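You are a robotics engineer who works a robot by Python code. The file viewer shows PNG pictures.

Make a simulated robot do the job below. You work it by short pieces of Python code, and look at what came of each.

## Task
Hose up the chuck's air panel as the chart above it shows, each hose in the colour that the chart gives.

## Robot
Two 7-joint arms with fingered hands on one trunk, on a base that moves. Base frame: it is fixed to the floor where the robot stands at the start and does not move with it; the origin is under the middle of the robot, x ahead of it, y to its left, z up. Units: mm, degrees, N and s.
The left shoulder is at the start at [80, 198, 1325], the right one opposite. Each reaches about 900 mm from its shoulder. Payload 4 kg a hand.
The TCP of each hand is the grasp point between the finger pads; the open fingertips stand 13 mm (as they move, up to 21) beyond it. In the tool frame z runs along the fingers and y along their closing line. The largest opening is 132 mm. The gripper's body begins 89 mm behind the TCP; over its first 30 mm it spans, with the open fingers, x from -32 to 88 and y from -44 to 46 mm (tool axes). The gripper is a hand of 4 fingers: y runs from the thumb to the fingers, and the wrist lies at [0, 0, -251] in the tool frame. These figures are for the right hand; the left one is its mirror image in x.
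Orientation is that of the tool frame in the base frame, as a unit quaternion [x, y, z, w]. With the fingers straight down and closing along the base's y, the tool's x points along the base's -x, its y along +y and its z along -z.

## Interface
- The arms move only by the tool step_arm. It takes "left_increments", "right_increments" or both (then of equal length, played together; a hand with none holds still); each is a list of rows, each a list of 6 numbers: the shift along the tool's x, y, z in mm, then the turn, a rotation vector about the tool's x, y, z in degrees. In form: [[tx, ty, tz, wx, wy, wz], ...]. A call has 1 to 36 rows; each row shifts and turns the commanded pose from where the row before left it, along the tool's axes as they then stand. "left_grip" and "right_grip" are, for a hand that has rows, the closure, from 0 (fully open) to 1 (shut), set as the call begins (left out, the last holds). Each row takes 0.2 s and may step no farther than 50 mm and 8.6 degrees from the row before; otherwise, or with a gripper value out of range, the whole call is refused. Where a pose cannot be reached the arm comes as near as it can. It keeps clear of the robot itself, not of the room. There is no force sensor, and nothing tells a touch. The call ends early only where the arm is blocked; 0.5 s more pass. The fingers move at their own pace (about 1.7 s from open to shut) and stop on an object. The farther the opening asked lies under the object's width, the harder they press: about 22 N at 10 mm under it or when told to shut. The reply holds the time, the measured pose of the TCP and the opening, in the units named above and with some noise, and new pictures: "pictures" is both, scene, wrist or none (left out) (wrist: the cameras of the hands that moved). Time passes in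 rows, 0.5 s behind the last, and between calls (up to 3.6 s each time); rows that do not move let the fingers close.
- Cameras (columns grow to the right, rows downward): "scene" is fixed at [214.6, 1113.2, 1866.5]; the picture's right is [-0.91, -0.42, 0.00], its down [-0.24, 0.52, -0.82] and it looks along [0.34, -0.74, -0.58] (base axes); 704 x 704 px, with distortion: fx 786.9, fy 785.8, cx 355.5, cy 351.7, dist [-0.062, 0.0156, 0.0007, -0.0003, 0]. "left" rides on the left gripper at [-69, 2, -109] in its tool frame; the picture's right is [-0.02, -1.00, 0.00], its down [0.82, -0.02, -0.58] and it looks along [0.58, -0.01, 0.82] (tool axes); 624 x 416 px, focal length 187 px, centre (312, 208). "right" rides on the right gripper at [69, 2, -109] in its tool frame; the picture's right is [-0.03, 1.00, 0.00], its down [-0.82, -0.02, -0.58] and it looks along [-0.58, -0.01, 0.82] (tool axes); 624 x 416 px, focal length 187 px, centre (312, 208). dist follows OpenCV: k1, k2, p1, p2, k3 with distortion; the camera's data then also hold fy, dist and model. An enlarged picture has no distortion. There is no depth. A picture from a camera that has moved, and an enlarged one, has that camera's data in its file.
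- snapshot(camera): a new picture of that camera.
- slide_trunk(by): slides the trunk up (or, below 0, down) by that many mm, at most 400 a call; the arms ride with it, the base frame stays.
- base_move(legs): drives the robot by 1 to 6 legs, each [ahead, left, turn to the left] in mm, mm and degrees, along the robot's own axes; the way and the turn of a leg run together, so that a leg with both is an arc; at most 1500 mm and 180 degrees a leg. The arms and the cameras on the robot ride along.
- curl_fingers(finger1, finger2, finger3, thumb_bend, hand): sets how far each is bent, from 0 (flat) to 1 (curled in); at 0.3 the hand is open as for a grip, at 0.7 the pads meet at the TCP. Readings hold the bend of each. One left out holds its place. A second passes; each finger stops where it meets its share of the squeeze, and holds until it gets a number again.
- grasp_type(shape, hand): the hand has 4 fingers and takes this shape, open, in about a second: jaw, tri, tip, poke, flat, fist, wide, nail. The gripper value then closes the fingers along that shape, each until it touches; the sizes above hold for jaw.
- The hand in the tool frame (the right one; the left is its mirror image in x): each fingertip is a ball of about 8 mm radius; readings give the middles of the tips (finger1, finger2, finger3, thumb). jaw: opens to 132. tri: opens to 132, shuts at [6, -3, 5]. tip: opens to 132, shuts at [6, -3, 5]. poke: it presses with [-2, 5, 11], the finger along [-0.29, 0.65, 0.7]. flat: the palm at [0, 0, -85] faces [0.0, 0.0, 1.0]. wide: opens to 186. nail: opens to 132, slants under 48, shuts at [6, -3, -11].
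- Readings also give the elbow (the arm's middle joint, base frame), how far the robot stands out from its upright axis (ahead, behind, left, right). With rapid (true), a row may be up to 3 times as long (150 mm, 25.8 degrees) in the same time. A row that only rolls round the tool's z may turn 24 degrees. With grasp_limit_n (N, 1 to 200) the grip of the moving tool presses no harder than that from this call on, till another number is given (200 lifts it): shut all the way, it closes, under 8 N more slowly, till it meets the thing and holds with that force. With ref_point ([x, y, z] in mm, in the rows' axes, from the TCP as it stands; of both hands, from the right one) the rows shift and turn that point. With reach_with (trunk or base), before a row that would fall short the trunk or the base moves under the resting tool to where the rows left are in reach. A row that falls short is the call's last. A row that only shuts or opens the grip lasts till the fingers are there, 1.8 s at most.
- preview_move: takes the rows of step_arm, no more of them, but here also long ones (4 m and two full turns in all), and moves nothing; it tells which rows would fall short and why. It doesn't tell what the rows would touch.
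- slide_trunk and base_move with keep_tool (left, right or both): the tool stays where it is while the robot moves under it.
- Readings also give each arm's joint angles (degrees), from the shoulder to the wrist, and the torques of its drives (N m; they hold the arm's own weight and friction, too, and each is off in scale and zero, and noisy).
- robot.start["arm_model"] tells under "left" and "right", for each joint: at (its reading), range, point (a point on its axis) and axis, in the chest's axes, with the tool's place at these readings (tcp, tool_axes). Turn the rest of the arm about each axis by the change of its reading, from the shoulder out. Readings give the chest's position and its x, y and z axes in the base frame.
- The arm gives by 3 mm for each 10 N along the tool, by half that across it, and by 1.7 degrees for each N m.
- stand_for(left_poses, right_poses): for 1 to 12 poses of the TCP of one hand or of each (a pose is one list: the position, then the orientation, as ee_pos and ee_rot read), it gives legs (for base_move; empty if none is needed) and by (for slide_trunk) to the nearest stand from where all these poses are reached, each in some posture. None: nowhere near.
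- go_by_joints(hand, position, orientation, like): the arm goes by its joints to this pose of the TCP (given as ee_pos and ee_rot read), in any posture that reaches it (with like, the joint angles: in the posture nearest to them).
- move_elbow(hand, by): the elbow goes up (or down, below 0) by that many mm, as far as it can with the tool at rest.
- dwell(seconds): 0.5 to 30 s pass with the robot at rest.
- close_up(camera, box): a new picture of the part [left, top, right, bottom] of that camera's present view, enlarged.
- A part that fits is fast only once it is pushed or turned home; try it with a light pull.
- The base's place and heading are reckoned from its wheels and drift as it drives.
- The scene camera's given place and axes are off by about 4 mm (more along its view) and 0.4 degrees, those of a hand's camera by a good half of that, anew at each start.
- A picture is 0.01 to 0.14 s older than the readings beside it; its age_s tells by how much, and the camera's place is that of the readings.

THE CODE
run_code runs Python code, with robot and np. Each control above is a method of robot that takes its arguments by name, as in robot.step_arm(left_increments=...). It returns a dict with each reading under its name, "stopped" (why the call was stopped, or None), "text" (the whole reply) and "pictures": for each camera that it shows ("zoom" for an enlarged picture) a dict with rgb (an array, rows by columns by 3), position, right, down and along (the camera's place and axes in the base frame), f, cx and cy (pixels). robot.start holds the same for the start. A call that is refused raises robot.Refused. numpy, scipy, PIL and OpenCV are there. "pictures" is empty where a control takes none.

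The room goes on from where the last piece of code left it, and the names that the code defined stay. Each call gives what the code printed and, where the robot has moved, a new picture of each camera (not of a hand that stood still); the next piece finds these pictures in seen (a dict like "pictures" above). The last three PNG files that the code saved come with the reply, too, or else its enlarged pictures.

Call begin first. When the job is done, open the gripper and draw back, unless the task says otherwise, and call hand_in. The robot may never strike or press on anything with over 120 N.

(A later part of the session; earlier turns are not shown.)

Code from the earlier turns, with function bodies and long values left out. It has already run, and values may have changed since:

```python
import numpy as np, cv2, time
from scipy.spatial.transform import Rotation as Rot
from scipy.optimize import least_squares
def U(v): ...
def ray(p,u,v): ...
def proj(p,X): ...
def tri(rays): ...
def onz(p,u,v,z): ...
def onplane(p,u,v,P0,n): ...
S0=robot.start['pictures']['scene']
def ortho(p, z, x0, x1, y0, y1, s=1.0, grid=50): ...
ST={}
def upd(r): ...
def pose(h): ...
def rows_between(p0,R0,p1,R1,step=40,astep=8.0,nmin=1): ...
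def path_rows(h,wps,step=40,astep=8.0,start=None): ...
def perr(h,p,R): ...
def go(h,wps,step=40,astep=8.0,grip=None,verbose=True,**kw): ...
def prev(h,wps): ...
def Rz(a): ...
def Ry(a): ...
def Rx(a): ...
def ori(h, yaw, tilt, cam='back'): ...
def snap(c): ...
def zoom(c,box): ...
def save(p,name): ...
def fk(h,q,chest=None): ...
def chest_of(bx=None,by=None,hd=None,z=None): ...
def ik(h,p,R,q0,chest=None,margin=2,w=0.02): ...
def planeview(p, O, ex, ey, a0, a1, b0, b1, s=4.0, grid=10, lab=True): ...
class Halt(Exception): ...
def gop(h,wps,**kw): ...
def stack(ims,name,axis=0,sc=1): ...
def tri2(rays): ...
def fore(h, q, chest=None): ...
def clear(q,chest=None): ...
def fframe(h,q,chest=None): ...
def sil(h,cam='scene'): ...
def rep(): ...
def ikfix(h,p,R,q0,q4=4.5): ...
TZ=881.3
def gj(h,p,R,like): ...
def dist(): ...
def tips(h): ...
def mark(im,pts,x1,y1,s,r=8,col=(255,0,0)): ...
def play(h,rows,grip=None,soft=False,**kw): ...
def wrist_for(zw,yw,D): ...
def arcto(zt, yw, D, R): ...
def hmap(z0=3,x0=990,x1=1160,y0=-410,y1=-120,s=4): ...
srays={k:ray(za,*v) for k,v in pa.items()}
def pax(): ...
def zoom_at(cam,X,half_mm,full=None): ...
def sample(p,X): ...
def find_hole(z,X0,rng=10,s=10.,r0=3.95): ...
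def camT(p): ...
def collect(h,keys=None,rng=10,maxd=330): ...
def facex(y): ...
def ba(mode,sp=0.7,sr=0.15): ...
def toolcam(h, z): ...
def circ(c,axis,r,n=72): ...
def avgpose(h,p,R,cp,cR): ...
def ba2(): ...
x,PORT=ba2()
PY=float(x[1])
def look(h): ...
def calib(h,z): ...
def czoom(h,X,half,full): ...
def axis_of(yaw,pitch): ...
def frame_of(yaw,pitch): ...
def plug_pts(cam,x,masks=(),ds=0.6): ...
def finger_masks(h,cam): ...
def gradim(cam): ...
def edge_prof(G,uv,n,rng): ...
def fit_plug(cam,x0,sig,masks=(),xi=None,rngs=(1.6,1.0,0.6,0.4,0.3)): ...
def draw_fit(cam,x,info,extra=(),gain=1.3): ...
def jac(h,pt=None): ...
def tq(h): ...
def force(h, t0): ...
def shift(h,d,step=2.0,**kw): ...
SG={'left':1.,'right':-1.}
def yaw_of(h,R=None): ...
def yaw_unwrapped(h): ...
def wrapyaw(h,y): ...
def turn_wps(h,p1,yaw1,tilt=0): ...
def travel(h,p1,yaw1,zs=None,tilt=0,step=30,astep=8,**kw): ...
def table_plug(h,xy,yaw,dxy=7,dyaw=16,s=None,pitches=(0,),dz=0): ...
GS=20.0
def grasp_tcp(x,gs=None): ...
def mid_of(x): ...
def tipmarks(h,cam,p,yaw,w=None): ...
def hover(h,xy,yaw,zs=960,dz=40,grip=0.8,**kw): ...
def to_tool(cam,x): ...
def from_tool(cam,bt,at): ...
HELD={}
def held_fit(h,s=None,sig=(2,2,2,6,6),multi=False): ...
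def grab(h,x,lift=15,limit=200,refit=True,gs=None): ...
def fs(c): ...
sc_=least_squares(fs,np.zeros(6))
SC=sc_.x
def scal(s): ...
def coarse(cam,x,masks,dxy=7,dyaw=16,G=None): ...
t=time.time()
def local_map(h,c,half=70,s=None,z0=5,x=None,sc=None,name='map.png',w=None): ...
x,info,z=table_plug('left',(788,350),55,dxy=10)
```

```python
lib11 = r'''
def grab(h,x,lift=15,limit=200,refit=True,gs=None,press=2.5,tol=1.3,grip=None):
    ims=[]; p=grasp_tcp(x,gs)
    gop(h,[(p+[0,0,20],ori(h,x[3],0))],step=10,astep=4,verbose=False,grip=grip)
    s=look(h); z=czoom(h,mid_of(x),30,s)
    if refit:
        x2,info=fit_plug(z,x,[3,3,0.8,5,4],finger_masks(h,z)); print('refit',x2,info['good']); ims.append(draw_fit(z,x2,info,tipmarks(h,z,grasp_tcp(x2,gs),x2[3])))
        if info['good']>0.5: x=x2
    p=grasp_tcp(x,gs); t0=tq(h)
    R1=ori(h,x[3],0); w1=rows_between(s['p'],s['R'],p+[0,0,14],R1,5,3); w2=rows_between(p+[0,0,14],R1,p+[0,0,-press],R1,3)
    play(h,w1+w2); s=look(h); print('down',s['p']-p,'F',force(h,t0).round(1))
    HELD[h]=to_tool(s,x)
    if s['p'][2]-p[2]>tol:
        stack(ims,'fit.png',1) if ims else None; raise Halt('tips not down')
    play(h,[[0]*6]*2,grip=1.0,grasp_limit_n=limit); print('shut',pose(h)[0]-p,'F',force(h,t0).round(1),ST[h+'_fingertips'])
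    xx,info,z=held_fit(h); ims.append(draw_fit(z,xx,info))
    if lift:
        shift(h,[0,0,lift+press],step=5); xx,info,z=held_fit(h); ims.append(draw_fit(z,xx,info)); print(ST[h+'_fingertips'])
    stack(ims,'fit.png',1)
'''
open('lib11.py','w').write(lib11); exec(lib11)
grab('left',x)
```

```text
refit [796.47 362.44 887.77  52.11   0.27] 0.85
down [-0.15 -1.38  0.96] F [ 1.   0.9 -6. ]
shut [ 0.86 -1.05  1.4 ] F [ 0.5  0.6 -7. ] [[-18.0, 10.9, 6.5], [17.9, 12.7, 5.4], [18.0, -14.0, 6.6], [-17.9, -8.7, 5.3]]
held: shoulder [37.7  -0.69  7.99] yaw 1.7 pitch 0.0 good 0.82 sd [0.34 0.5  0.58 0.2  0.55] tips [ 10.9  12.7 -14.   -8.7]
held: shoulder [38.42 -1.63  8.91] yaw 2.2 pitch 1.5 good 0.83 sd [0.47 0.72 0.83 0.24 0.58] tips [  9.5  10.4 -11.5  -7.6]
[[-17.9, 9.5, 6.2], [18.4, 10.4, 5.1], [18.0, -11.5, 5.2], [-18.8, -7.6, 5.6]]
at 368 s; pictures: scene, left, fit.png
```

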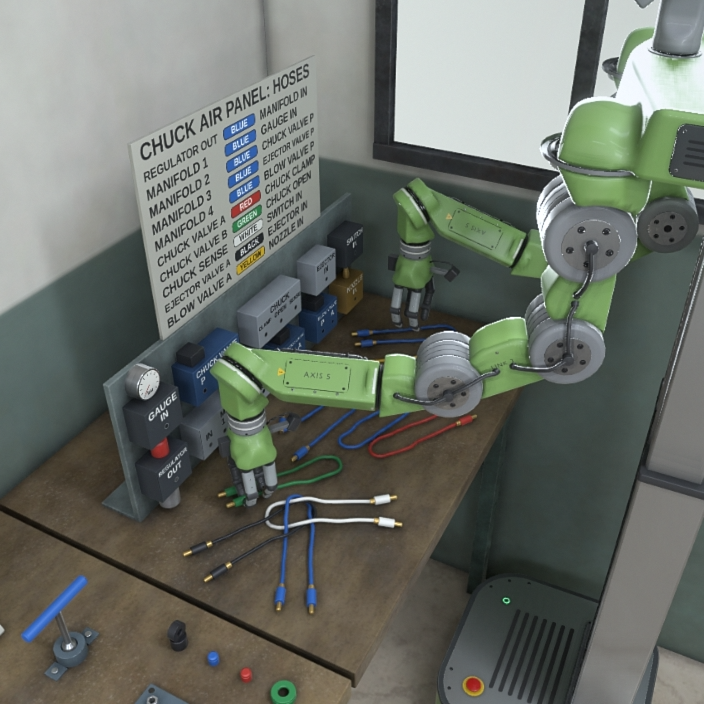

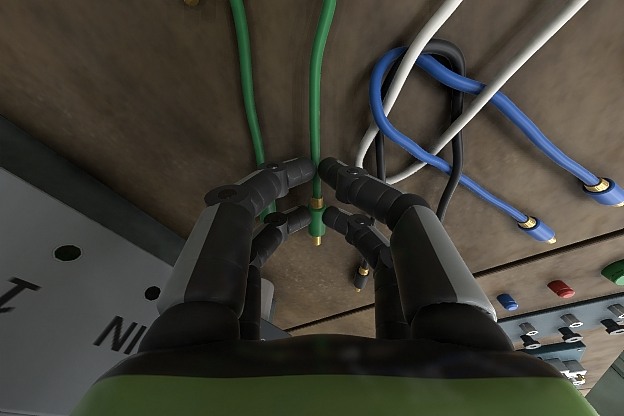

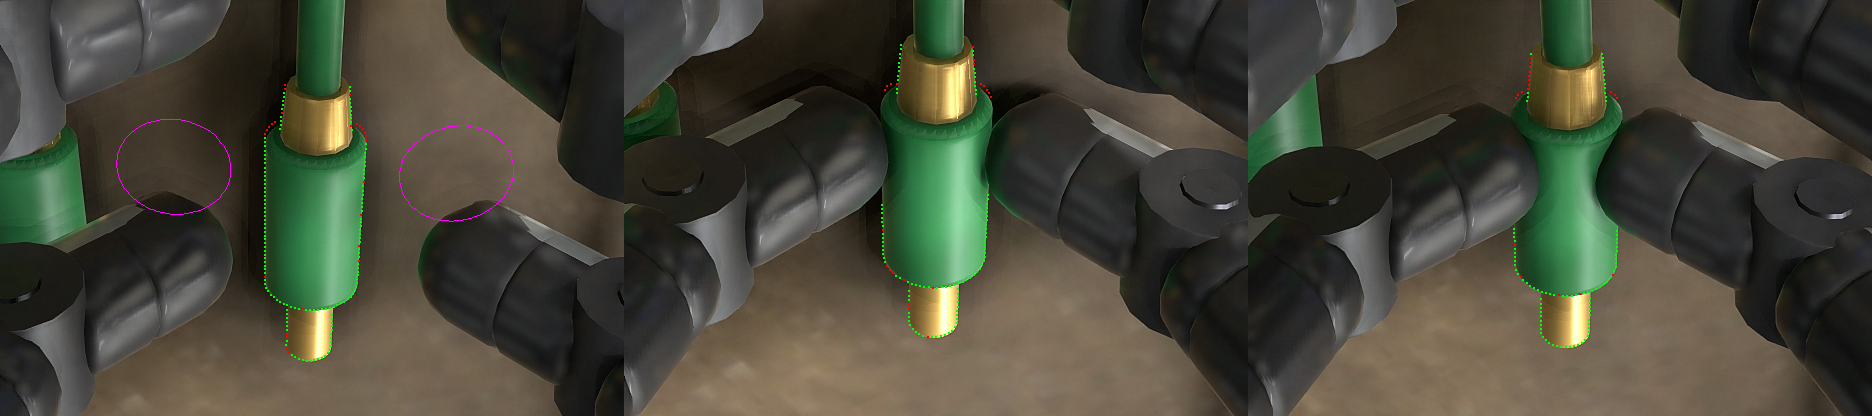

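```python
for i in range(2):
    upd(robot.dwell(seconds=5)); held_fit('left')
r=travel('left',[740,280,940],20,zs=940,step=20); held_fit('left')
r=travel('left',[620,190,940],-90,step=20); x,info,z=held_fit('left'); save(draw_fit(z,x,info),'fit.png')
```

```text
held: shoulder [39.2  -1.7   9.68] yaw 2.1 pitch 1.7 good 0.84 sd [0.44 0.66 0.77 0.23 0.59] tips [  9.5  10.4 -11.5  -7.6]
held: shoulder [39.36 -1.71  9.84] yaw 2.1 pitch 1.7 good 0.78 sd [0.46 0.7  0.81 0.24 0.59] tips [  9.5  10.4 -11.5  -7.6]
held: shoulder [39.51 -1.7   9.76] yaw 2.0 pitch 1.5 good 0.03 sd [1.35 1.2  1.69 2.23 5.09] tips [10.   5.  -7.2 -8.1]
held: shoulder [41.22 -3.1   7.73] yaw 4.4 pitch 4.3 good 0.04 sd [0.62 1.54 1.44 2.37 5.31] tips [10.   5.  -7.2 -8.2]
at 384 s; pictures: scene, left, fit.png
```

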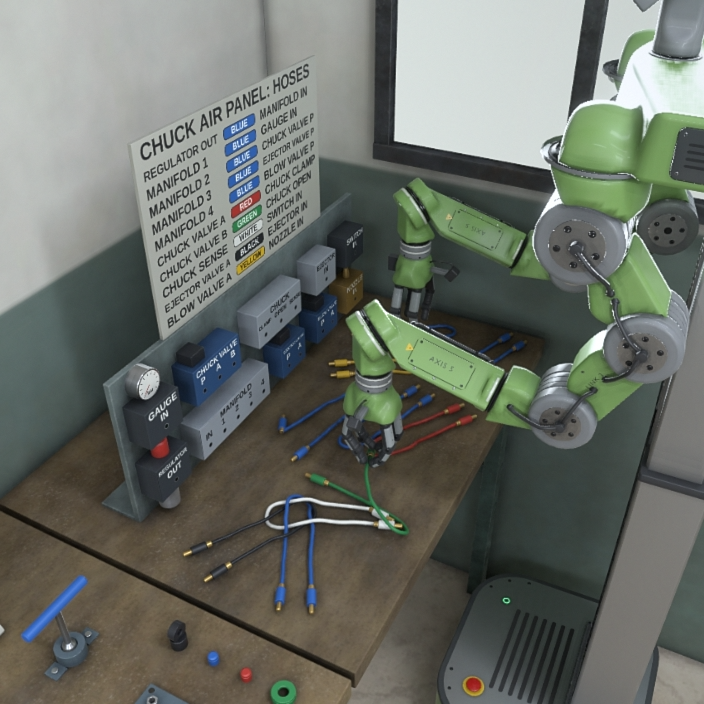

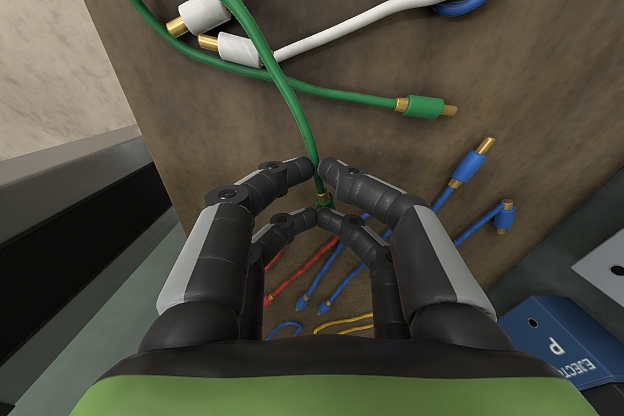

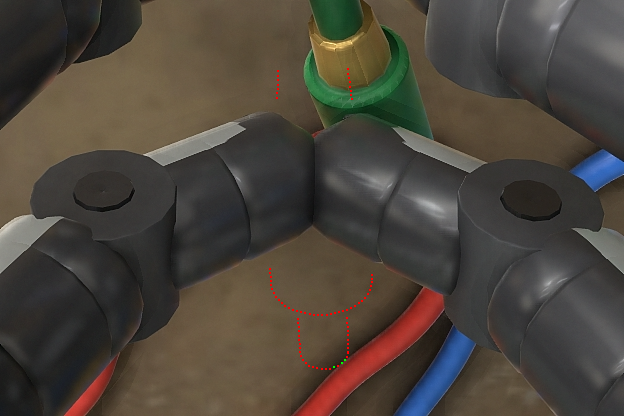

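```python
for P in ([560,30,915],[580,40,915],[590,60,915]):
    t=prev('left',[(P,ori('left',-100,0))]); print(P,t.split('\n')[0][:160])
    if t.startswith('every'): break
gop('left',[(np.array(P)+[0,0,15],ori('left',-100,0))],step=15)
```

```text
[560, 30, 915] every row is in reach
left at [560.5  28.9 930.9] err [ 0.5 -1.1  0.9] [-0.18 -0.15  0.18] w 0.0 q [-33.6, -41.4, 56.7, 88.5, 47.2, -130.1, -108.5]
at 387 s; pictures: scene, left
```

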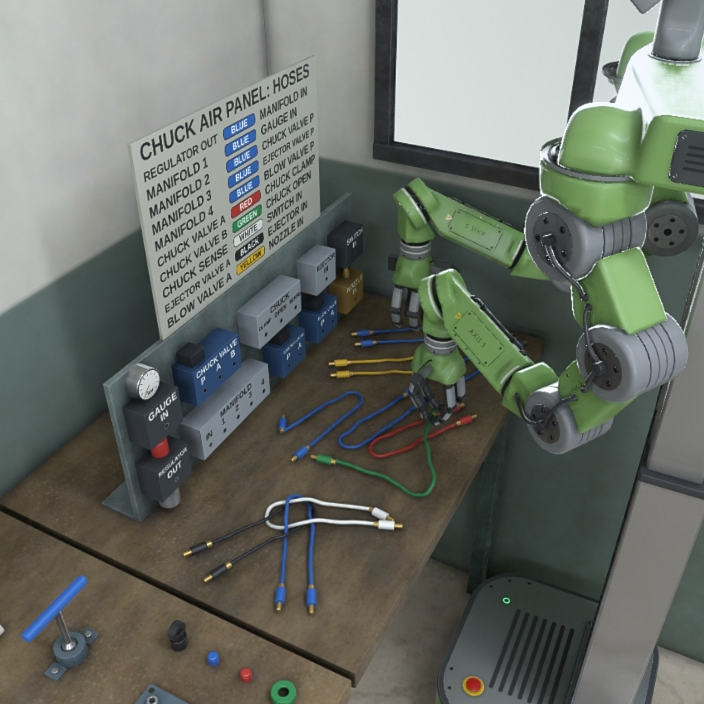

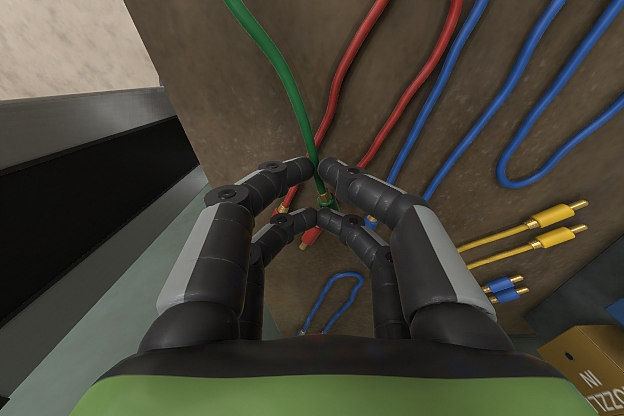

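```python
for P in ([525,100,905],[540,110,905],[555,120,905]):
    t=prev('left',[(P,ori('left',-100,0))]); print(P,t.split('\n')[0][:160])
    if t.startswith('every'): break
gop('left',[(np.array(P)+[0,0,20],ori('left',-100,0)),(P,None)],step=12)
play('left',[[0]*6]*3,grip=0.75)
gop('left',[(np.array(P)+[20,0,40],None)],step=12)
travel('left',[640,170,990],10)
s=look('left'); ortho(s,TZ+5,450,880,-50,400,2,grid=20).save('map.png')
```

```text
[525, 100, 905] every row is in reach
left at [524.3 101.5 903.7] err [-0.7  1.5 -1.3] [-0.22  0.26  0.18] w 0.0 q [-22.7, -51.2, 49.7, 98.8, 41.3, -120.3, -125.4]
left at [546.5  99.7 943.8] err [ 1.5 -0.3 -1.2] [0. 0. 0.] w 34.2 q [-20.7, -51.3, 57.6, 97.3, 47.5, -130.4, -121.2]
at 396 s; pictures: scene, left, map.png
```

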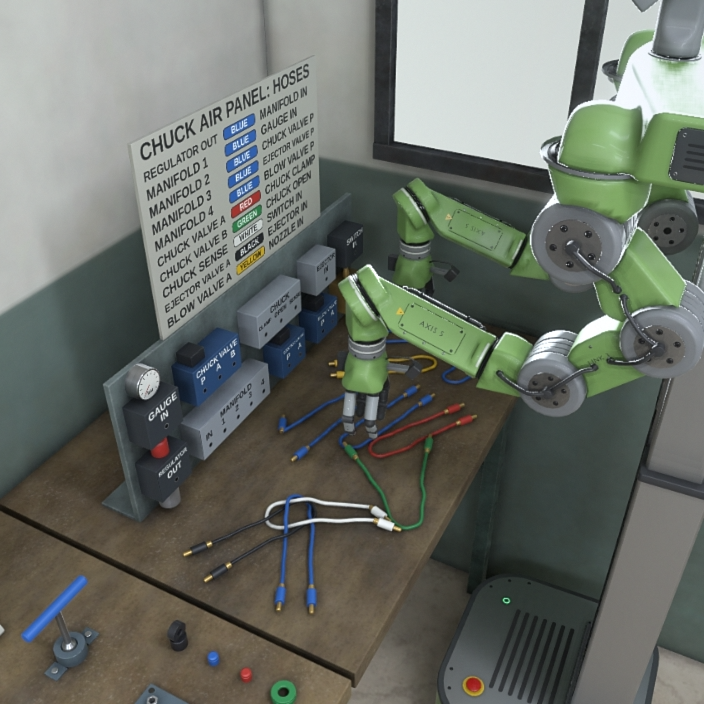

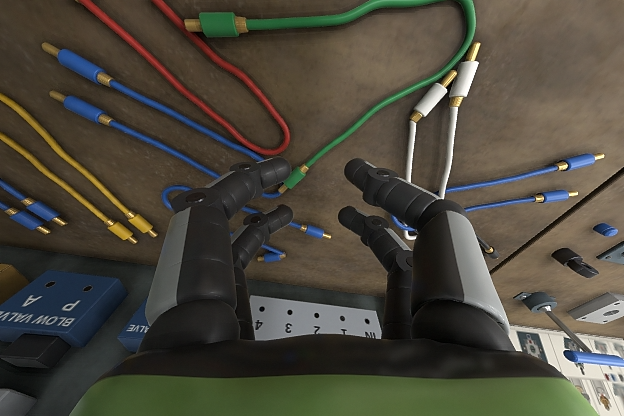

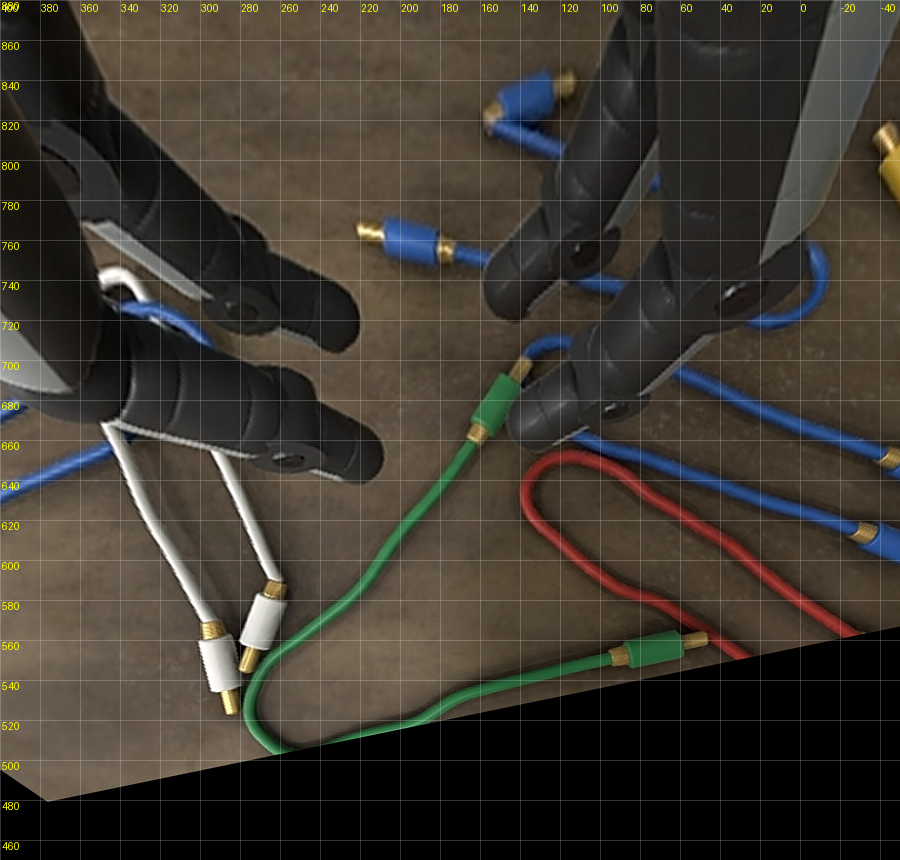

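```python
lib12 = r'''
def grab(h,x,lift=15,limit=200,refit=True,gs=None,press=2.5,tol=1.6,grip=None,shut=0.924):
    ims=[]; p=grasp_tcp(x,gs)
    gop(h,[(p+[0,0,20],ori(h,x[3],0))],step=10,astep=4,verbose=False,grip=grip)
    s=look(h); z=czoom(h,mid_of(x),30,s)
    if refit:
        x2,info=fit_plug(z,x,[3,3,0.8,5,4],finger_masks(h,z)); print('refit',x2,info['good']); ims.append(draw_fit(z,x2,info,tipmarks(h,z,grasp_tcp(x2,gs),x2[3])))
        if info['good']>0.5: x=x2
    p=grasp_tcp(x,gs); t0=tq(h)
    R1=ori(h,x[3],0); w1=rows_between(s['p'],s['R'],p+[0,0,14],R1,5,3); w2=rows_between(p+[0,0,14],R1,p+[0,0,-press],R1,3)
    play(h,w1+w2); s=look(h); print('down',s['p']-p,'F',force(h,t0).round(1))
    HELD[h]=to_tool(s,x)
    if s['p'][2]-p[2]>tol:
        stack(ims,'fit.png',1) if ims else None; raise Halt('tips not down')
    play(h,[[0]*6]*4,grip=shut,grasp_limit_n=limit); print('shut',pose(h)[0]-p,'F',force(h,t0).round(1),ST[h+'_fingertips'])
    xx,info,z=held_fit(h); ims.append(draw_fit(z,xx,info))
    if lift:
        shift(h,[0,0,lift+press],step=5); xx,info,z=held_fit(h); ims.append(draw_fit(z,xx,info)); print(ST[h+'_fingertips'])
    stack(ims,'fit.png',1)
def held_fit(h,s=None,sig=(1.0,2,3,6,6),multi=False,quiet=False):
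    s=s if s is not None else look(h); x0=from_tool(s,*HELD[h]); z=czoom(h,s['p']+s['R']@np.array([SG[h]*30,0,8.]),28,s); m=finger_masks(h,z); best=None
    a=axis_of(x0[3],0); l=np.cross([0,0,1.],a); piv=x0[:3]-GS*axis_of(x0[3],x0[4])
    for dp,dl,dz in [(p_,l_,z_) for l_ in (0,-1.5,1.5) for z_ in (0,-2.5) for p_ in (0,-6,6,-13,13)]:
        xi=x0.copy(); xi[4]+=dp; xi[:3]=piv+GS*axis_of(xi[3],xi[4])+dl*l+[0,0,dz]
        x,info=fit_plug(z,x0,sig,m,xi=xi)
        if best is None or info['good']>best[1]['good']: best=(x,info)
        if best[1]['good']>0.72 and not multi: break
    x,info=best; bt,at=to_tool(z,x)
    if info['good']>0.4: HELD[h]=(bt,at)
    if not quiet: print('held: shoulder',bt,'yaw %.1f pitch %.1f'%((x[3]-yaw_of(h,z['R'])+180)%360-180,-np.degrees(np.arcsin(at[2]))),'good',info['good'],'tips',np.array(ST[h+'_fingertips'])[:,1],'w',ST[h+'_width'])
    return x,info,z
'''
open('lib12.py','w').write(lib12); exec(lib12)
x,info,z=hover('left',(760,195),80,grip=0.82,dxy=10)
assert info['good']>0.6
grab('left',x,press=3.5)
for i in range(2):
    shift('left',[0,0,25],step=12); shift('left',[-25,0,-25],step=12); shift('left',[25,0,0],step=12); held_fit('left')
```

```text
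plug [760.5  207.05 888.71  78.54   2.84] good 0.73
refit [761.44 206.75 888.82  78.6    3.17] 0.78
down [-0.02 -0.5  -1.14] F [ 1.6 -1.5 -7.3]
shut [ 0.57 -1.63 -1.2 ] F [ 0.8 -0.6 -5.7] [[-17.9, 9.6, 3.1], [17.7, 11.5, 4.2], [18.6, -11.9, 4.0], [-19.5, -10.1, 3.3]]
held: shoulder [38.78  0.21  5.9 ] yaw -0.2 pitch 1.4 good 0.81 tips [  9.6  11.5 -11.9 -10.1] w 11.7
held: shoulder [38.83  0.1   6.24] yaw 0.1 pitch 8.5 good 0.74 tips [ 11.5  14.8 -13.7 -12.8] w 9.7
[[-18.4, 11.5, 5.1], [17.9, 14.8, 5.2], [18.5, -13.7, 5.8], [-17.9, -12.8, 5.0]]
held: shoulder [38.85  0.09  4.91] yaw 0.2 pitch 10.8 good 0.76 tips [ 11.5  12.8 -13.5 -12.8] w 11.1
held: shoulder [38.8  -0.08  5.04] yaw 0.2 pitch 11.4 good 0.76 tips [ 12.6  12.7 -13.  -12.8] w 10.9
at 410 s; pictures: scene, left, fit.png
```

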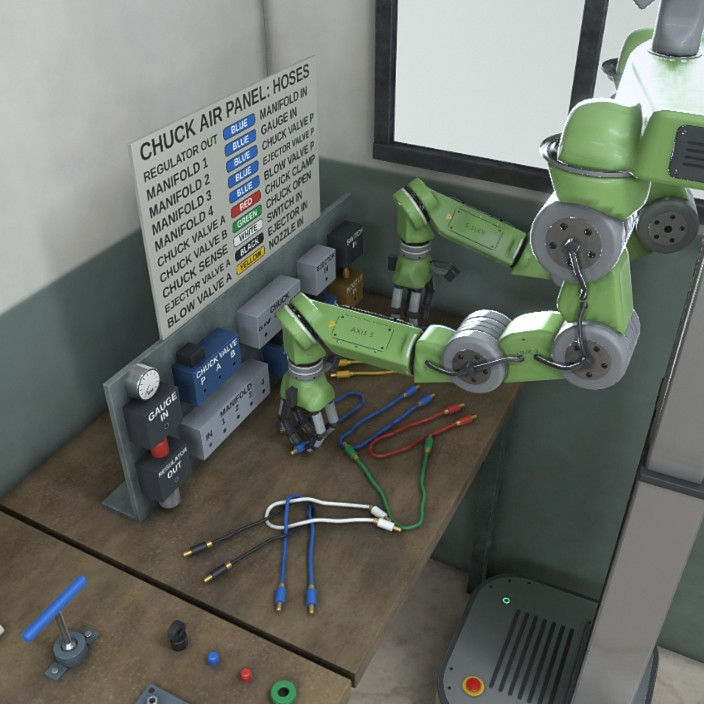

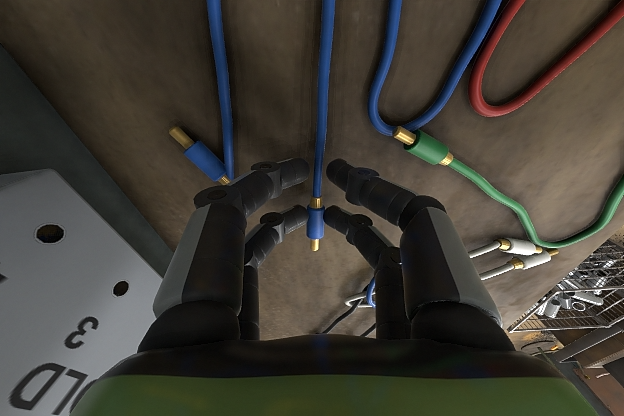

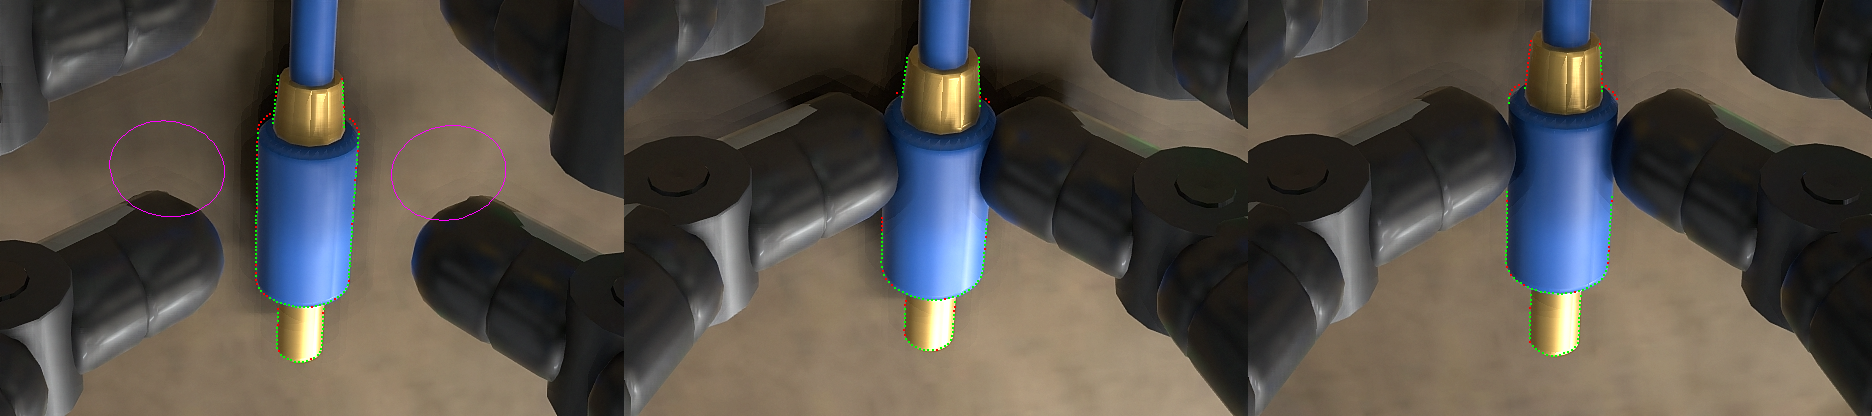

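```python
p,_=pose('left'); shift('left',[0,0,897-p[2]],step=5); play('left',[[0]*6]*3,grip=0.8); shift('left',[0,0,45],step=10)
upd(robot.grasp_type(shape='nail',hand='left')); play('left',[[0]*6]*8,grip=0.81); print(ST['left_fingertips'],ST['left_width'])
x,info,z=table_plug('left',(758,195),79,dxy=10); print(x,info['good'])
s=look('left'); zz=czoom('left',s['p']+s['R']@np.array([18,0,-20.]),60,s)
_=stack([planeview(zz,s['p']+s['R']@np.array([18,0,0.]),-s['R'][:,1],s['R'][:,2],-70,70,-70,20,s=8,grid=10)],'nail.png')
```

```text
[[-17.7, 20.0, -10.8], [18.1, 20.0, -11.0], [17.8, -19.4, -11.0], [-19.2, -21.0, -11.8]] 24.5
[761.98 206.03 888.47  77.97   2.82] 0.77
at 418 s; pictures: scene, left, nail.png
```

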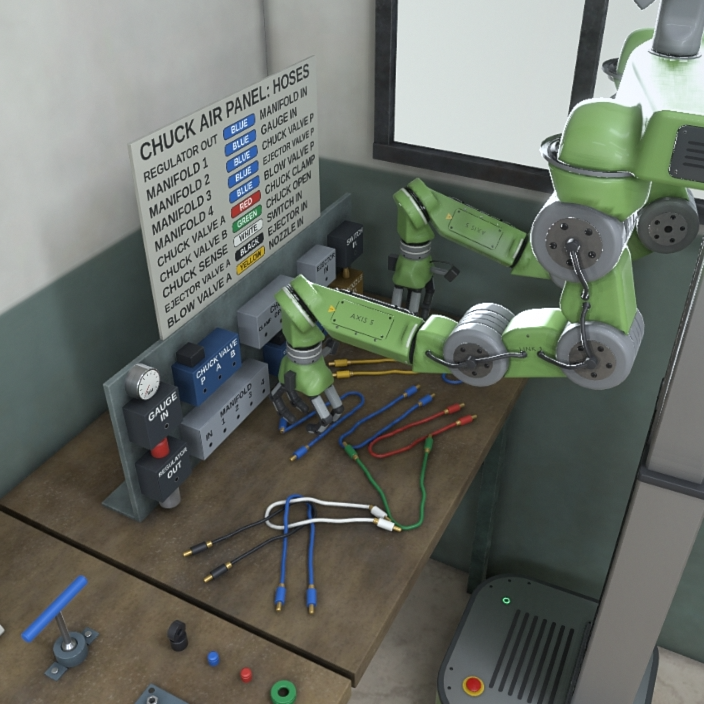

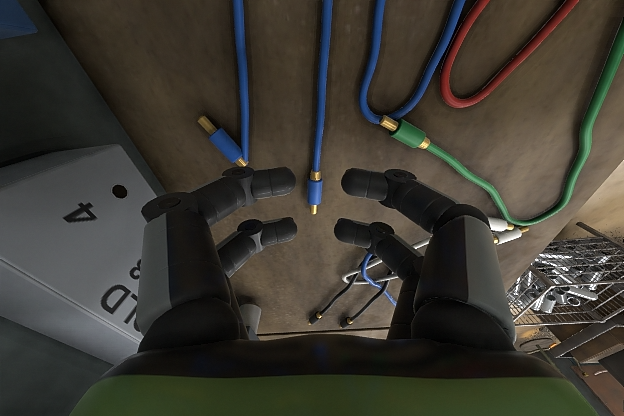

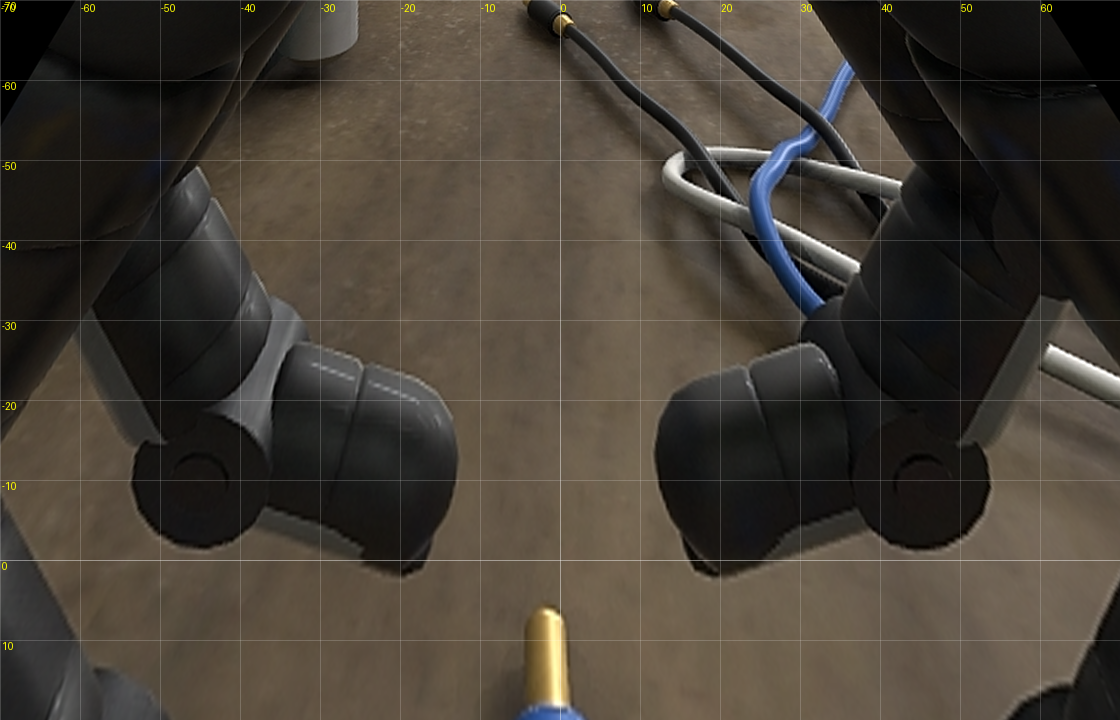

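```python
def tipz(h): return np.array(ST[h+'_fingertips'])[:,2].mean()
def grasp_tcp(x,gs=None,h='left'):
    gs=GS if gs is None else gs; tz=5.0 if ST[h+'_shape']!='nail' else -11.0
    c=x[:3]-gs*axis_of(x[3],x[4]); p=c-18*axis_of(x[3],0); p[2]=max(TZ+8+tz,c[2]+0.2+tz); return p
p=grasp_tcp(x); s=look('left'); R1=ori('left',x[3],0)
play('left',rows_between(s['p'],s['R'],p+[0,0,6],R1,5,3)); t0=tq('left')
for i in range(8):
    shift('left',[0,0,-1.5]); F=force('left',t0); print((look('left')['p']-p).round(1),F.round(1),round(tipz('left'),1))
    if F[2]<-3.5: break
s=look('left'); HELD['left']=to_tool(s,x); ims=[]
play('left',[[0]*6]*6,grip=1.0,grasp_limit_n=8); print('shut',pose('left')[0]-p,force('left',t0).round(1),ST['left_fingertips'])
xx,info,z=held_fit('left'); ims.append(draw_fit(z,xx,info))
shift('left',[0,0,18],step=6); xx,info,z=held_fit('left'); ims.append(draw_fit(z,xx,info)); print(ST['left_fingertips'])
for i in range(2):
    shift('left',[0,0,25],step=12); shift('left',[-25,0,-25],step=12); shift('left',[25,0,0],step=12); xx,info,z=held_fit('left')
ims.append(draw_fit(z,xx,info)); _=stack(ims,'fit.png',1); print(ST['left_fingertips'])
```

```text
[-0.1 -0.5  3.6] [ 0.3  0.1 -0.6] -11.1
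[0.5 0.9 3.1] [-0.1 -0.  -0.3] -11.1
[-0.1  0.7  1.5] [ 0.1  0.2 -0.2] -11.1
[-0.2 -0.5  0.8] [-0.7 -0.2  0.7] -11.1
[-0.5  0.2 -0.9] [ 0.1  0.4 -1.8] -11.1
[-0.5  0.2 -0.9] [ 0.6 -0.6 -2.8] -11.1
[-0.4  0.2 -1.3] [-0.  -1.  -5.7] -11.1
shut [ 1.63  0.31 -1.5 ] [-0.6  0.5 -4.8] [[-18.0, 6.9, -11.0], [17.7, 12.1, -12.3], [17.9, -12.9, -13.0], [-19.3, -9.2, -11.5]]
held: shoulder [ 38.18   0.19 -10.74] yaw -0.3 pitch -1.9 good 0.75 tips [  6.9  12.1 -12.9  -9.2] w 6.5
held: shoulder [ 38.24   0.23 -10.58] yaw -0.4 pitch -2.0 good 0.73 tips [  6.9  12.1 -12.9  -9.4] w 5.8
[[-18.0, 6.9, -11.0], [17.7, 12.1, -12.3], [17.9, -12.9, -13.0], [-19.3, -9.4, -10.8]]
held: shoulder [ 38.3    0.21 -10.29] yaw -0.4 pitch -2.2 good 0.73 tips [  6.9  12.1 -12.9  -9.4] w 5.8
held: shoulder [ 38.26   0.21 -10.12] yaw -0.4 pitch -2.7 good 0.73 tips [  6.9  12.1 -12.9  -9.4] w 5.8
[[-18.0, 6.9, -11.0], [17.7, 12.1, -12.3], [17.9, -12.9, -13.0], [-19.3, -9.4, -10.8]]
at 434 s; pictures: scene, left, fit.png
```

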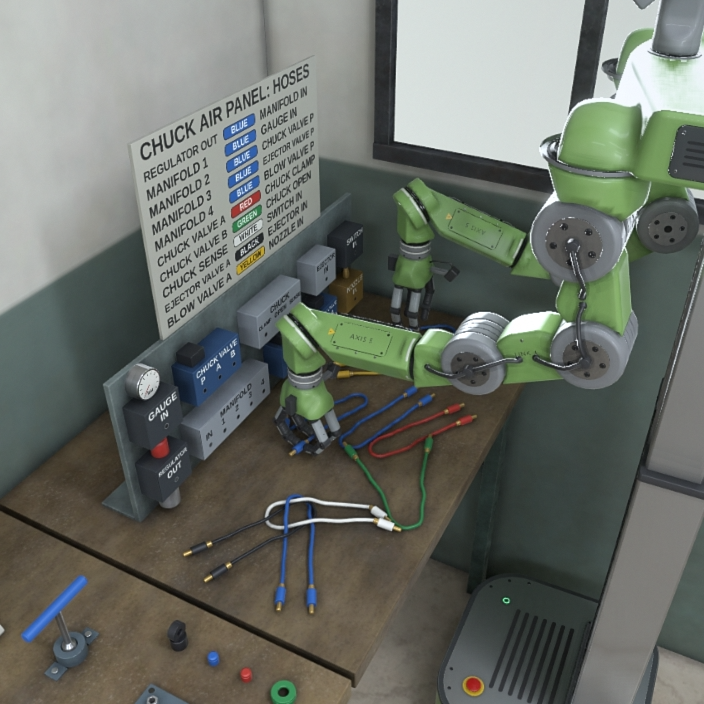

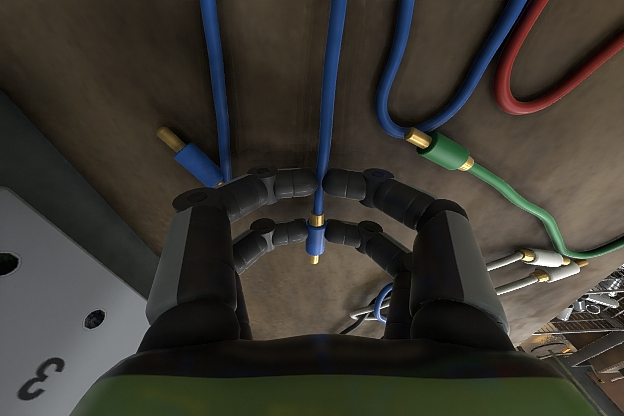

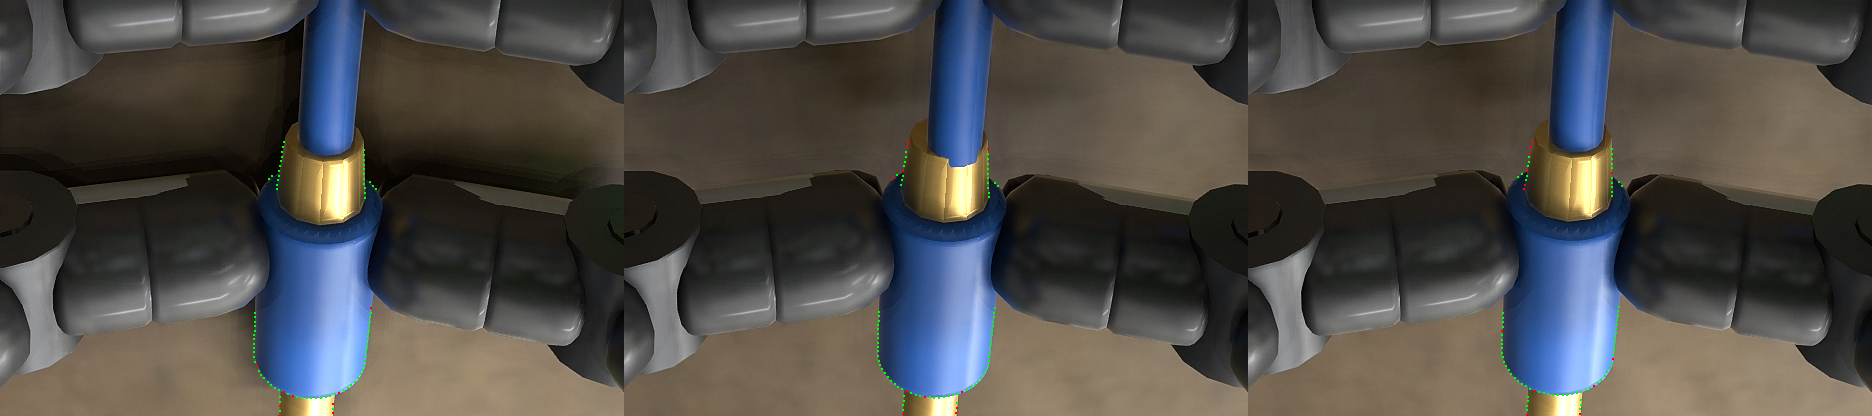

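```python
lib13 = r'''
def held_fit(h,s=None,sig=(1.0,2,3,6,6),multi=False,quiet=False,extra_masks=(),half=27):
    s=s if s is not None else look(h); x0=from_tool(s,*HELD[h]); z=czoom(h,x0[:3]-6*axis_of(x0[3],x0[4]),half,s); m=finger_masks(h,z)+list(extra_masks); best=None
    a=axis_of(x0[3],0); l=np.cross([0,0,1.],a); piv=x0[:3]-GS*axis_of(x0[3],x0[4])
    for dp,dl,dz in [(p_,l_,z_) for l_ in (0,-1.5,1.5) for z_ in (0,-2.5) for p_ in (0,-6,6,-13,13)]:
        xi=x0.copy(); xi[4]+=dp; xi[:3]=piv+GS*axis_of(xi[3],xi[4])+dl*l+[0,0,dz]
        x,info=fit_plug(z,x0,sig,m,xi=xi)
        if best is None or info['good']>best[1]['good']: best=(x,info)
        if best[1]['good']>0.66 and not multi: break
    x,info=best; bt,at=to_tool(z,x)
    if info['good']>0.4: HELD[h]=(bt,at)
    if not quiet: print('held: shoulder',bt,'yaw %.1f pitch %.1f'%((x[3]-yaw_of(h,z['R'])+180)%360-180,-np.degrees(np.arcsin(at[2]))),'good',info['good'],'tips',np.array(ST[h+'_fingertips'])[:,1])
    return x,info,z
def finger_masks(h,cam):
    m=[]; dy,dz=(0.95,-0.3) if ST[h+'_shape']=='nail' else (0.75,-0.66)
    for t in np.array(ST[h+'_fingertips']):
        for k in (0,6,12,18):
            m.append((cam['p']+cam['R']@(t+np.array([0,np.sign(t[1])*dy*k,dz*k])),9.3+0.1*k))
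    return m
DRIFT={'left':np.zeros(3),'right':np.zeros(3)}
def portpos(h,k): return PORT[k]+DRIFT[h]
def hand_R(h,roll=0.,maxback=1.0):
    # tool orientation that turns the held plug along the port axis
    at=HELD[h][1]; R0=ori(h,0,0); a=R0@at
    yw=np.degrees(np.arctan2(a[1],a[0])); pt=np.degrees(np.arcsin(a[2]))
    return Rz(PY)@Rx(roll)@Ry(min(pt,maxback))@Rz(-yw)@R0
def tip_tool(h): return HELD[h][0]+14*HELD[h][1]
def pre_pose(h,k,gap,roll=0.,maxback=1.0):
    R=hand_R(h,roll,maxback); return portpos(h,k)-gap*pax()[0]-R@tip_tool(h),R
def locate(h,k,s,rng=5,others=True,sig=0.6,minn=0.45):
    # where the port is, in the frame of this picture
    n_,ey,ez=pax(); obs=[]; zk=None
    ks=[k]+([j for j in PORT if j!=k and j not in DONE and np.linalg.norm(PORT[j]-PORT[k])<125 and PORT[j][2]<PORT[k][2]+5] if others else [])
    for j in ks:
        X=portpos(h,j); c=proj(s,X)
        if j!=k and not(10<c[0]<614 and 10<c[1]<315): continue
        z=czoom(h,X,16,s); f=find_hole(z,X,rng)
        if j==k: zk=z
        if f and f['n']>(minn if j==k else 0.8) and f['rms']<0.16 and abs(f['r']-3.95)<0.25 and f['score']>0.2: obs.append((j,U(f['X']-s['position']),f))
    if not obs: return None,zk,[]
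    def fn(t):
        r=[t/sig]
        for j,v,f in obs:
            w=portpos(h,j)+t-s['position']; r.append(np.cross(w,v)/0.07)
            if f['n']>0.85: r.append([(f['r']*np.linalg.norm(w)/np.linalg.norm(f['X']-s['position'])-3.94)/0.025])
        return np.concatenate(r)
    t=least_squares(fn,np.zeros(3),loss='soft_l1').x
    return portpos(h,k)+t,zk,[(j,round(f['n'],2),round(f['r'],2)) for j,v,f in obs]
DONE=set(); FIX={}
def measure(h,k,rng=5,sig=0.6,show=True,**kw):
    s=look(h); x,info,z=held_fit(h,s,**kw); H,zk,ob=locate(h,k,s,rng,sig=sig)
    n_,ey,ez=pax(); tip=x[:3]+14*axis_of(x[3],x[4])
    if H is None: H=portpos(h,k); print('NO HOLE SEEN')
    d=H-tip; e=np.array([d@n_,d@ey,d@ez])
    print(k,'gap %.1f left %.2f up %.2f'%tuple(e),'yaw %.1f pitch %.1f'%(x[3]-PY,x[4]),'seen',ob,'shift',H-portpos(h,k))
    im=draw_fit(z,x,info,[circ(H,n_,3.95)])
    return dict(e=e,x=x,info=info,H=H,ob=ob,im=im,s=s,ok=bool(ob) and info['good']>0.5)
def correct(h,m,gap,roll=0.,maxback=1.0,step=4):
    s=m['s']; R=hand_R(h,roll,maxback); p=m['H']-gap*pax()[0]-R@tip_tool(h)
    if np.degrees(Rot.from_matrix(s['R'].T@R).magnitude())<0.7:
        R=s['R']; p=m['H']-gap*pax()[0]-R@tip_tool(h)
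    play(h,rows_between(s['p'],s['R'],p,R,step,2))
'''
open('lib13.py','w').write(lib13); exec(lib13)
held_fit('left')
travel('left',[680,300,945],40,zs=945,step=15); held_fit('left')
p,R=pre_pose('left','REG',25); gop('left',[(p-[60,0,0],R),(p,R)],step=15,verbose=False)
m=measure('left','REG'); save(m['im'],'fit.png')
```

```text
held: shoulder [ 38.37   0.23 -10.38] yaw -0.7 pitch 1.3 good 0.81 tips [  6.9  12.1 -12.9  -9.4]
held: shoulder [ 38.32   0.28 -10.09] yaw -0.9 pitch 0.7 good 0.82 tips [  6.9  12.1 -12.9  -9.4]
held: shoulder [38.58  0.23 -9.67] yaw -0.6 pitch 0.7 good 0.78 tips [  6.9  12.1 -12.9  -9.4]
REG gap 22.8 left -1.65 up 0.84 yaw 0.0 pitch 0.3 seen [('REG', np.float64(1.0), np.float64(3.98))] shift [-0.1  -0.37  0.47]
at 442 s; pictures: scene, left, fit.png
```

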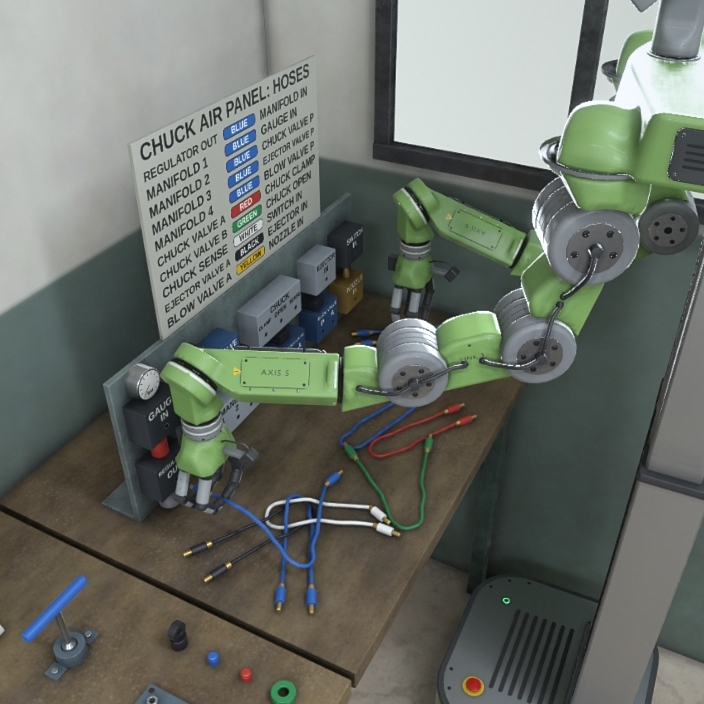

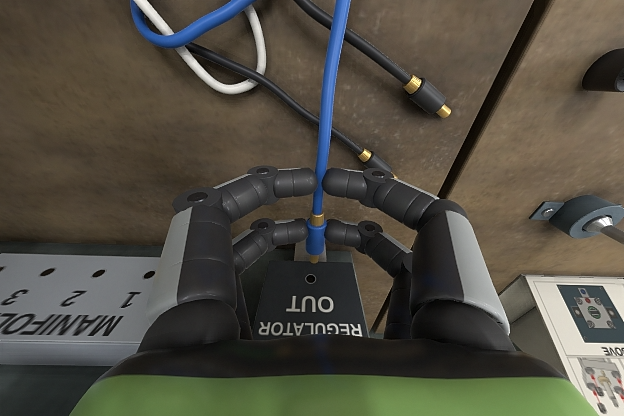

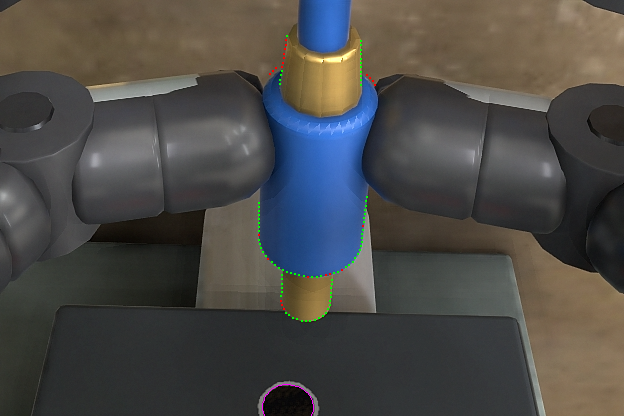

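```python
correct('left',m,10); m1=measure('left','REG'); correct('left',m1,3); m2=measure('left','REG',rng=2.5)
ims=[m1['im'],m2['im']]
n_,ey,ez=pax(); e=m2['e']
if m2['ok'] and np.hypot(e[1],e[2])<2.5:
    shift('left',e[1]*ey+e[2]*ez); t0=tq('left'); p0=pose('left')[0]; c=0
    for i in range(10):
        shift('left',2*n_); c+=2; F=force('left',t0); d=pose('left')[0]-p0
        print('cmd depth %.1f got %.1f'%(c-e[0],d@n_-e[0]),'lat %.1f %.1f'%(d@ey,d@ez),'F',np.array([F@n_,F@ey,F[2]]).round(1),np.array(ST['left_fingertips'])[1:3].tolist())
        if F@n_>7 or c-e[0]>13: break
    x,info,z=held_fit('left'); ims.append(draw_fit(z,x,info)); print('shoulder to face',(PORT['REG']-x[:3])@n_)
_=stack(ims,'fit.png',1)
```

```text
held: shoulder [38.67  0.22 -9.6 ] yaw -0.6 pitch 0.7 good 0.82 tips [  6.9  12.1 -12.9  -9.4]
REG gap 9.8 left -0.42 up 0.90 yaw 0.1 pitch 0.2 seen [('REG', np.float64(1.0), np.float64(3.96))] shift [ 0.11 -0.41  1.04]
held: shoulder [38.46  0.23 -9.77] yaw -0.6 pitch 0.6 good 0.78 tips [  6.9  12.1 -12.9  -9.4]
REG gap 4.1 left -0.18 up -0.11 yaw 0.1 pitch 0.2 seen [('REG', np.float64(0.71), np.float64(4.04))] shift [-0.2   0.28 -0.26]
cmd depth -2.1 got -0.3 lat 0.2 -1.2 F [-0.4 -0.4 -0.1] [[17.7, 12.1, -12.3], [17.9, -12.9, -13.0]]
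cmd depth -0.1 got 0.7 lat -1.9 -0.1 F [ 0.   0.2 -0.4] [[17.7, 12.1, -12.3], [17.9, -12.9, -13.0]]
cmd depth 1.9 got 2.4 lat -0.2 -0.3 F [-0. -0. -0.] [[17.7, 12.1, -12.3], [17.9, -12.9, -13.0]]
cmd depth 3.9 got 4.1 lat -0.8 -0.5 F [ 1.2 -0.3  0.2] [[17.7, 12.1, -12.3], [17.9, -12.9, -13.0]]
cmd depth 5.9 got 6.4 lat -0.0 -0.6 F [ 3.   0.4 -0.1] [[17.7, 12.1, -12.3], [17.9, -12.9, -13.0]]
cmd depth 7.9 got 6.1 lat -0.8 -0.2 F [ 4.2 -0.2  0.8] [[17.7, 12.1, -12.3], [17.9, -12.9, -13.0]]
cmd depth 9.9 got 8.5 lat 0.3 0.3 F [ 3.7 -0.7  1.4] [[17.7, 12.1, -12.3], [17.9, -12.9, -13.0]]
cmd depth 11.9 got 8.8 lat 0.6 0.3 F [4.4 0.2 0.6] [[17.7, 12.1, -12.3], [17.9, -12.9, -13.0]]
cmd depth 13.9 got 10.7 lat 0.0 -0.9 F [7.4 0.4 1. ] [[17.7, 12.1, -12.3], [17.9, -12.9, -13.0]]
held: shoulder [37.9   0.4  -9.03] yaw -1.0 pitch -2.7 good 0.67 tips [  6.9  12.1 -12.9  -9.4]
shoulder to face 4.869822663978318
at 448 s; pictures: scene, left, fit.png
```

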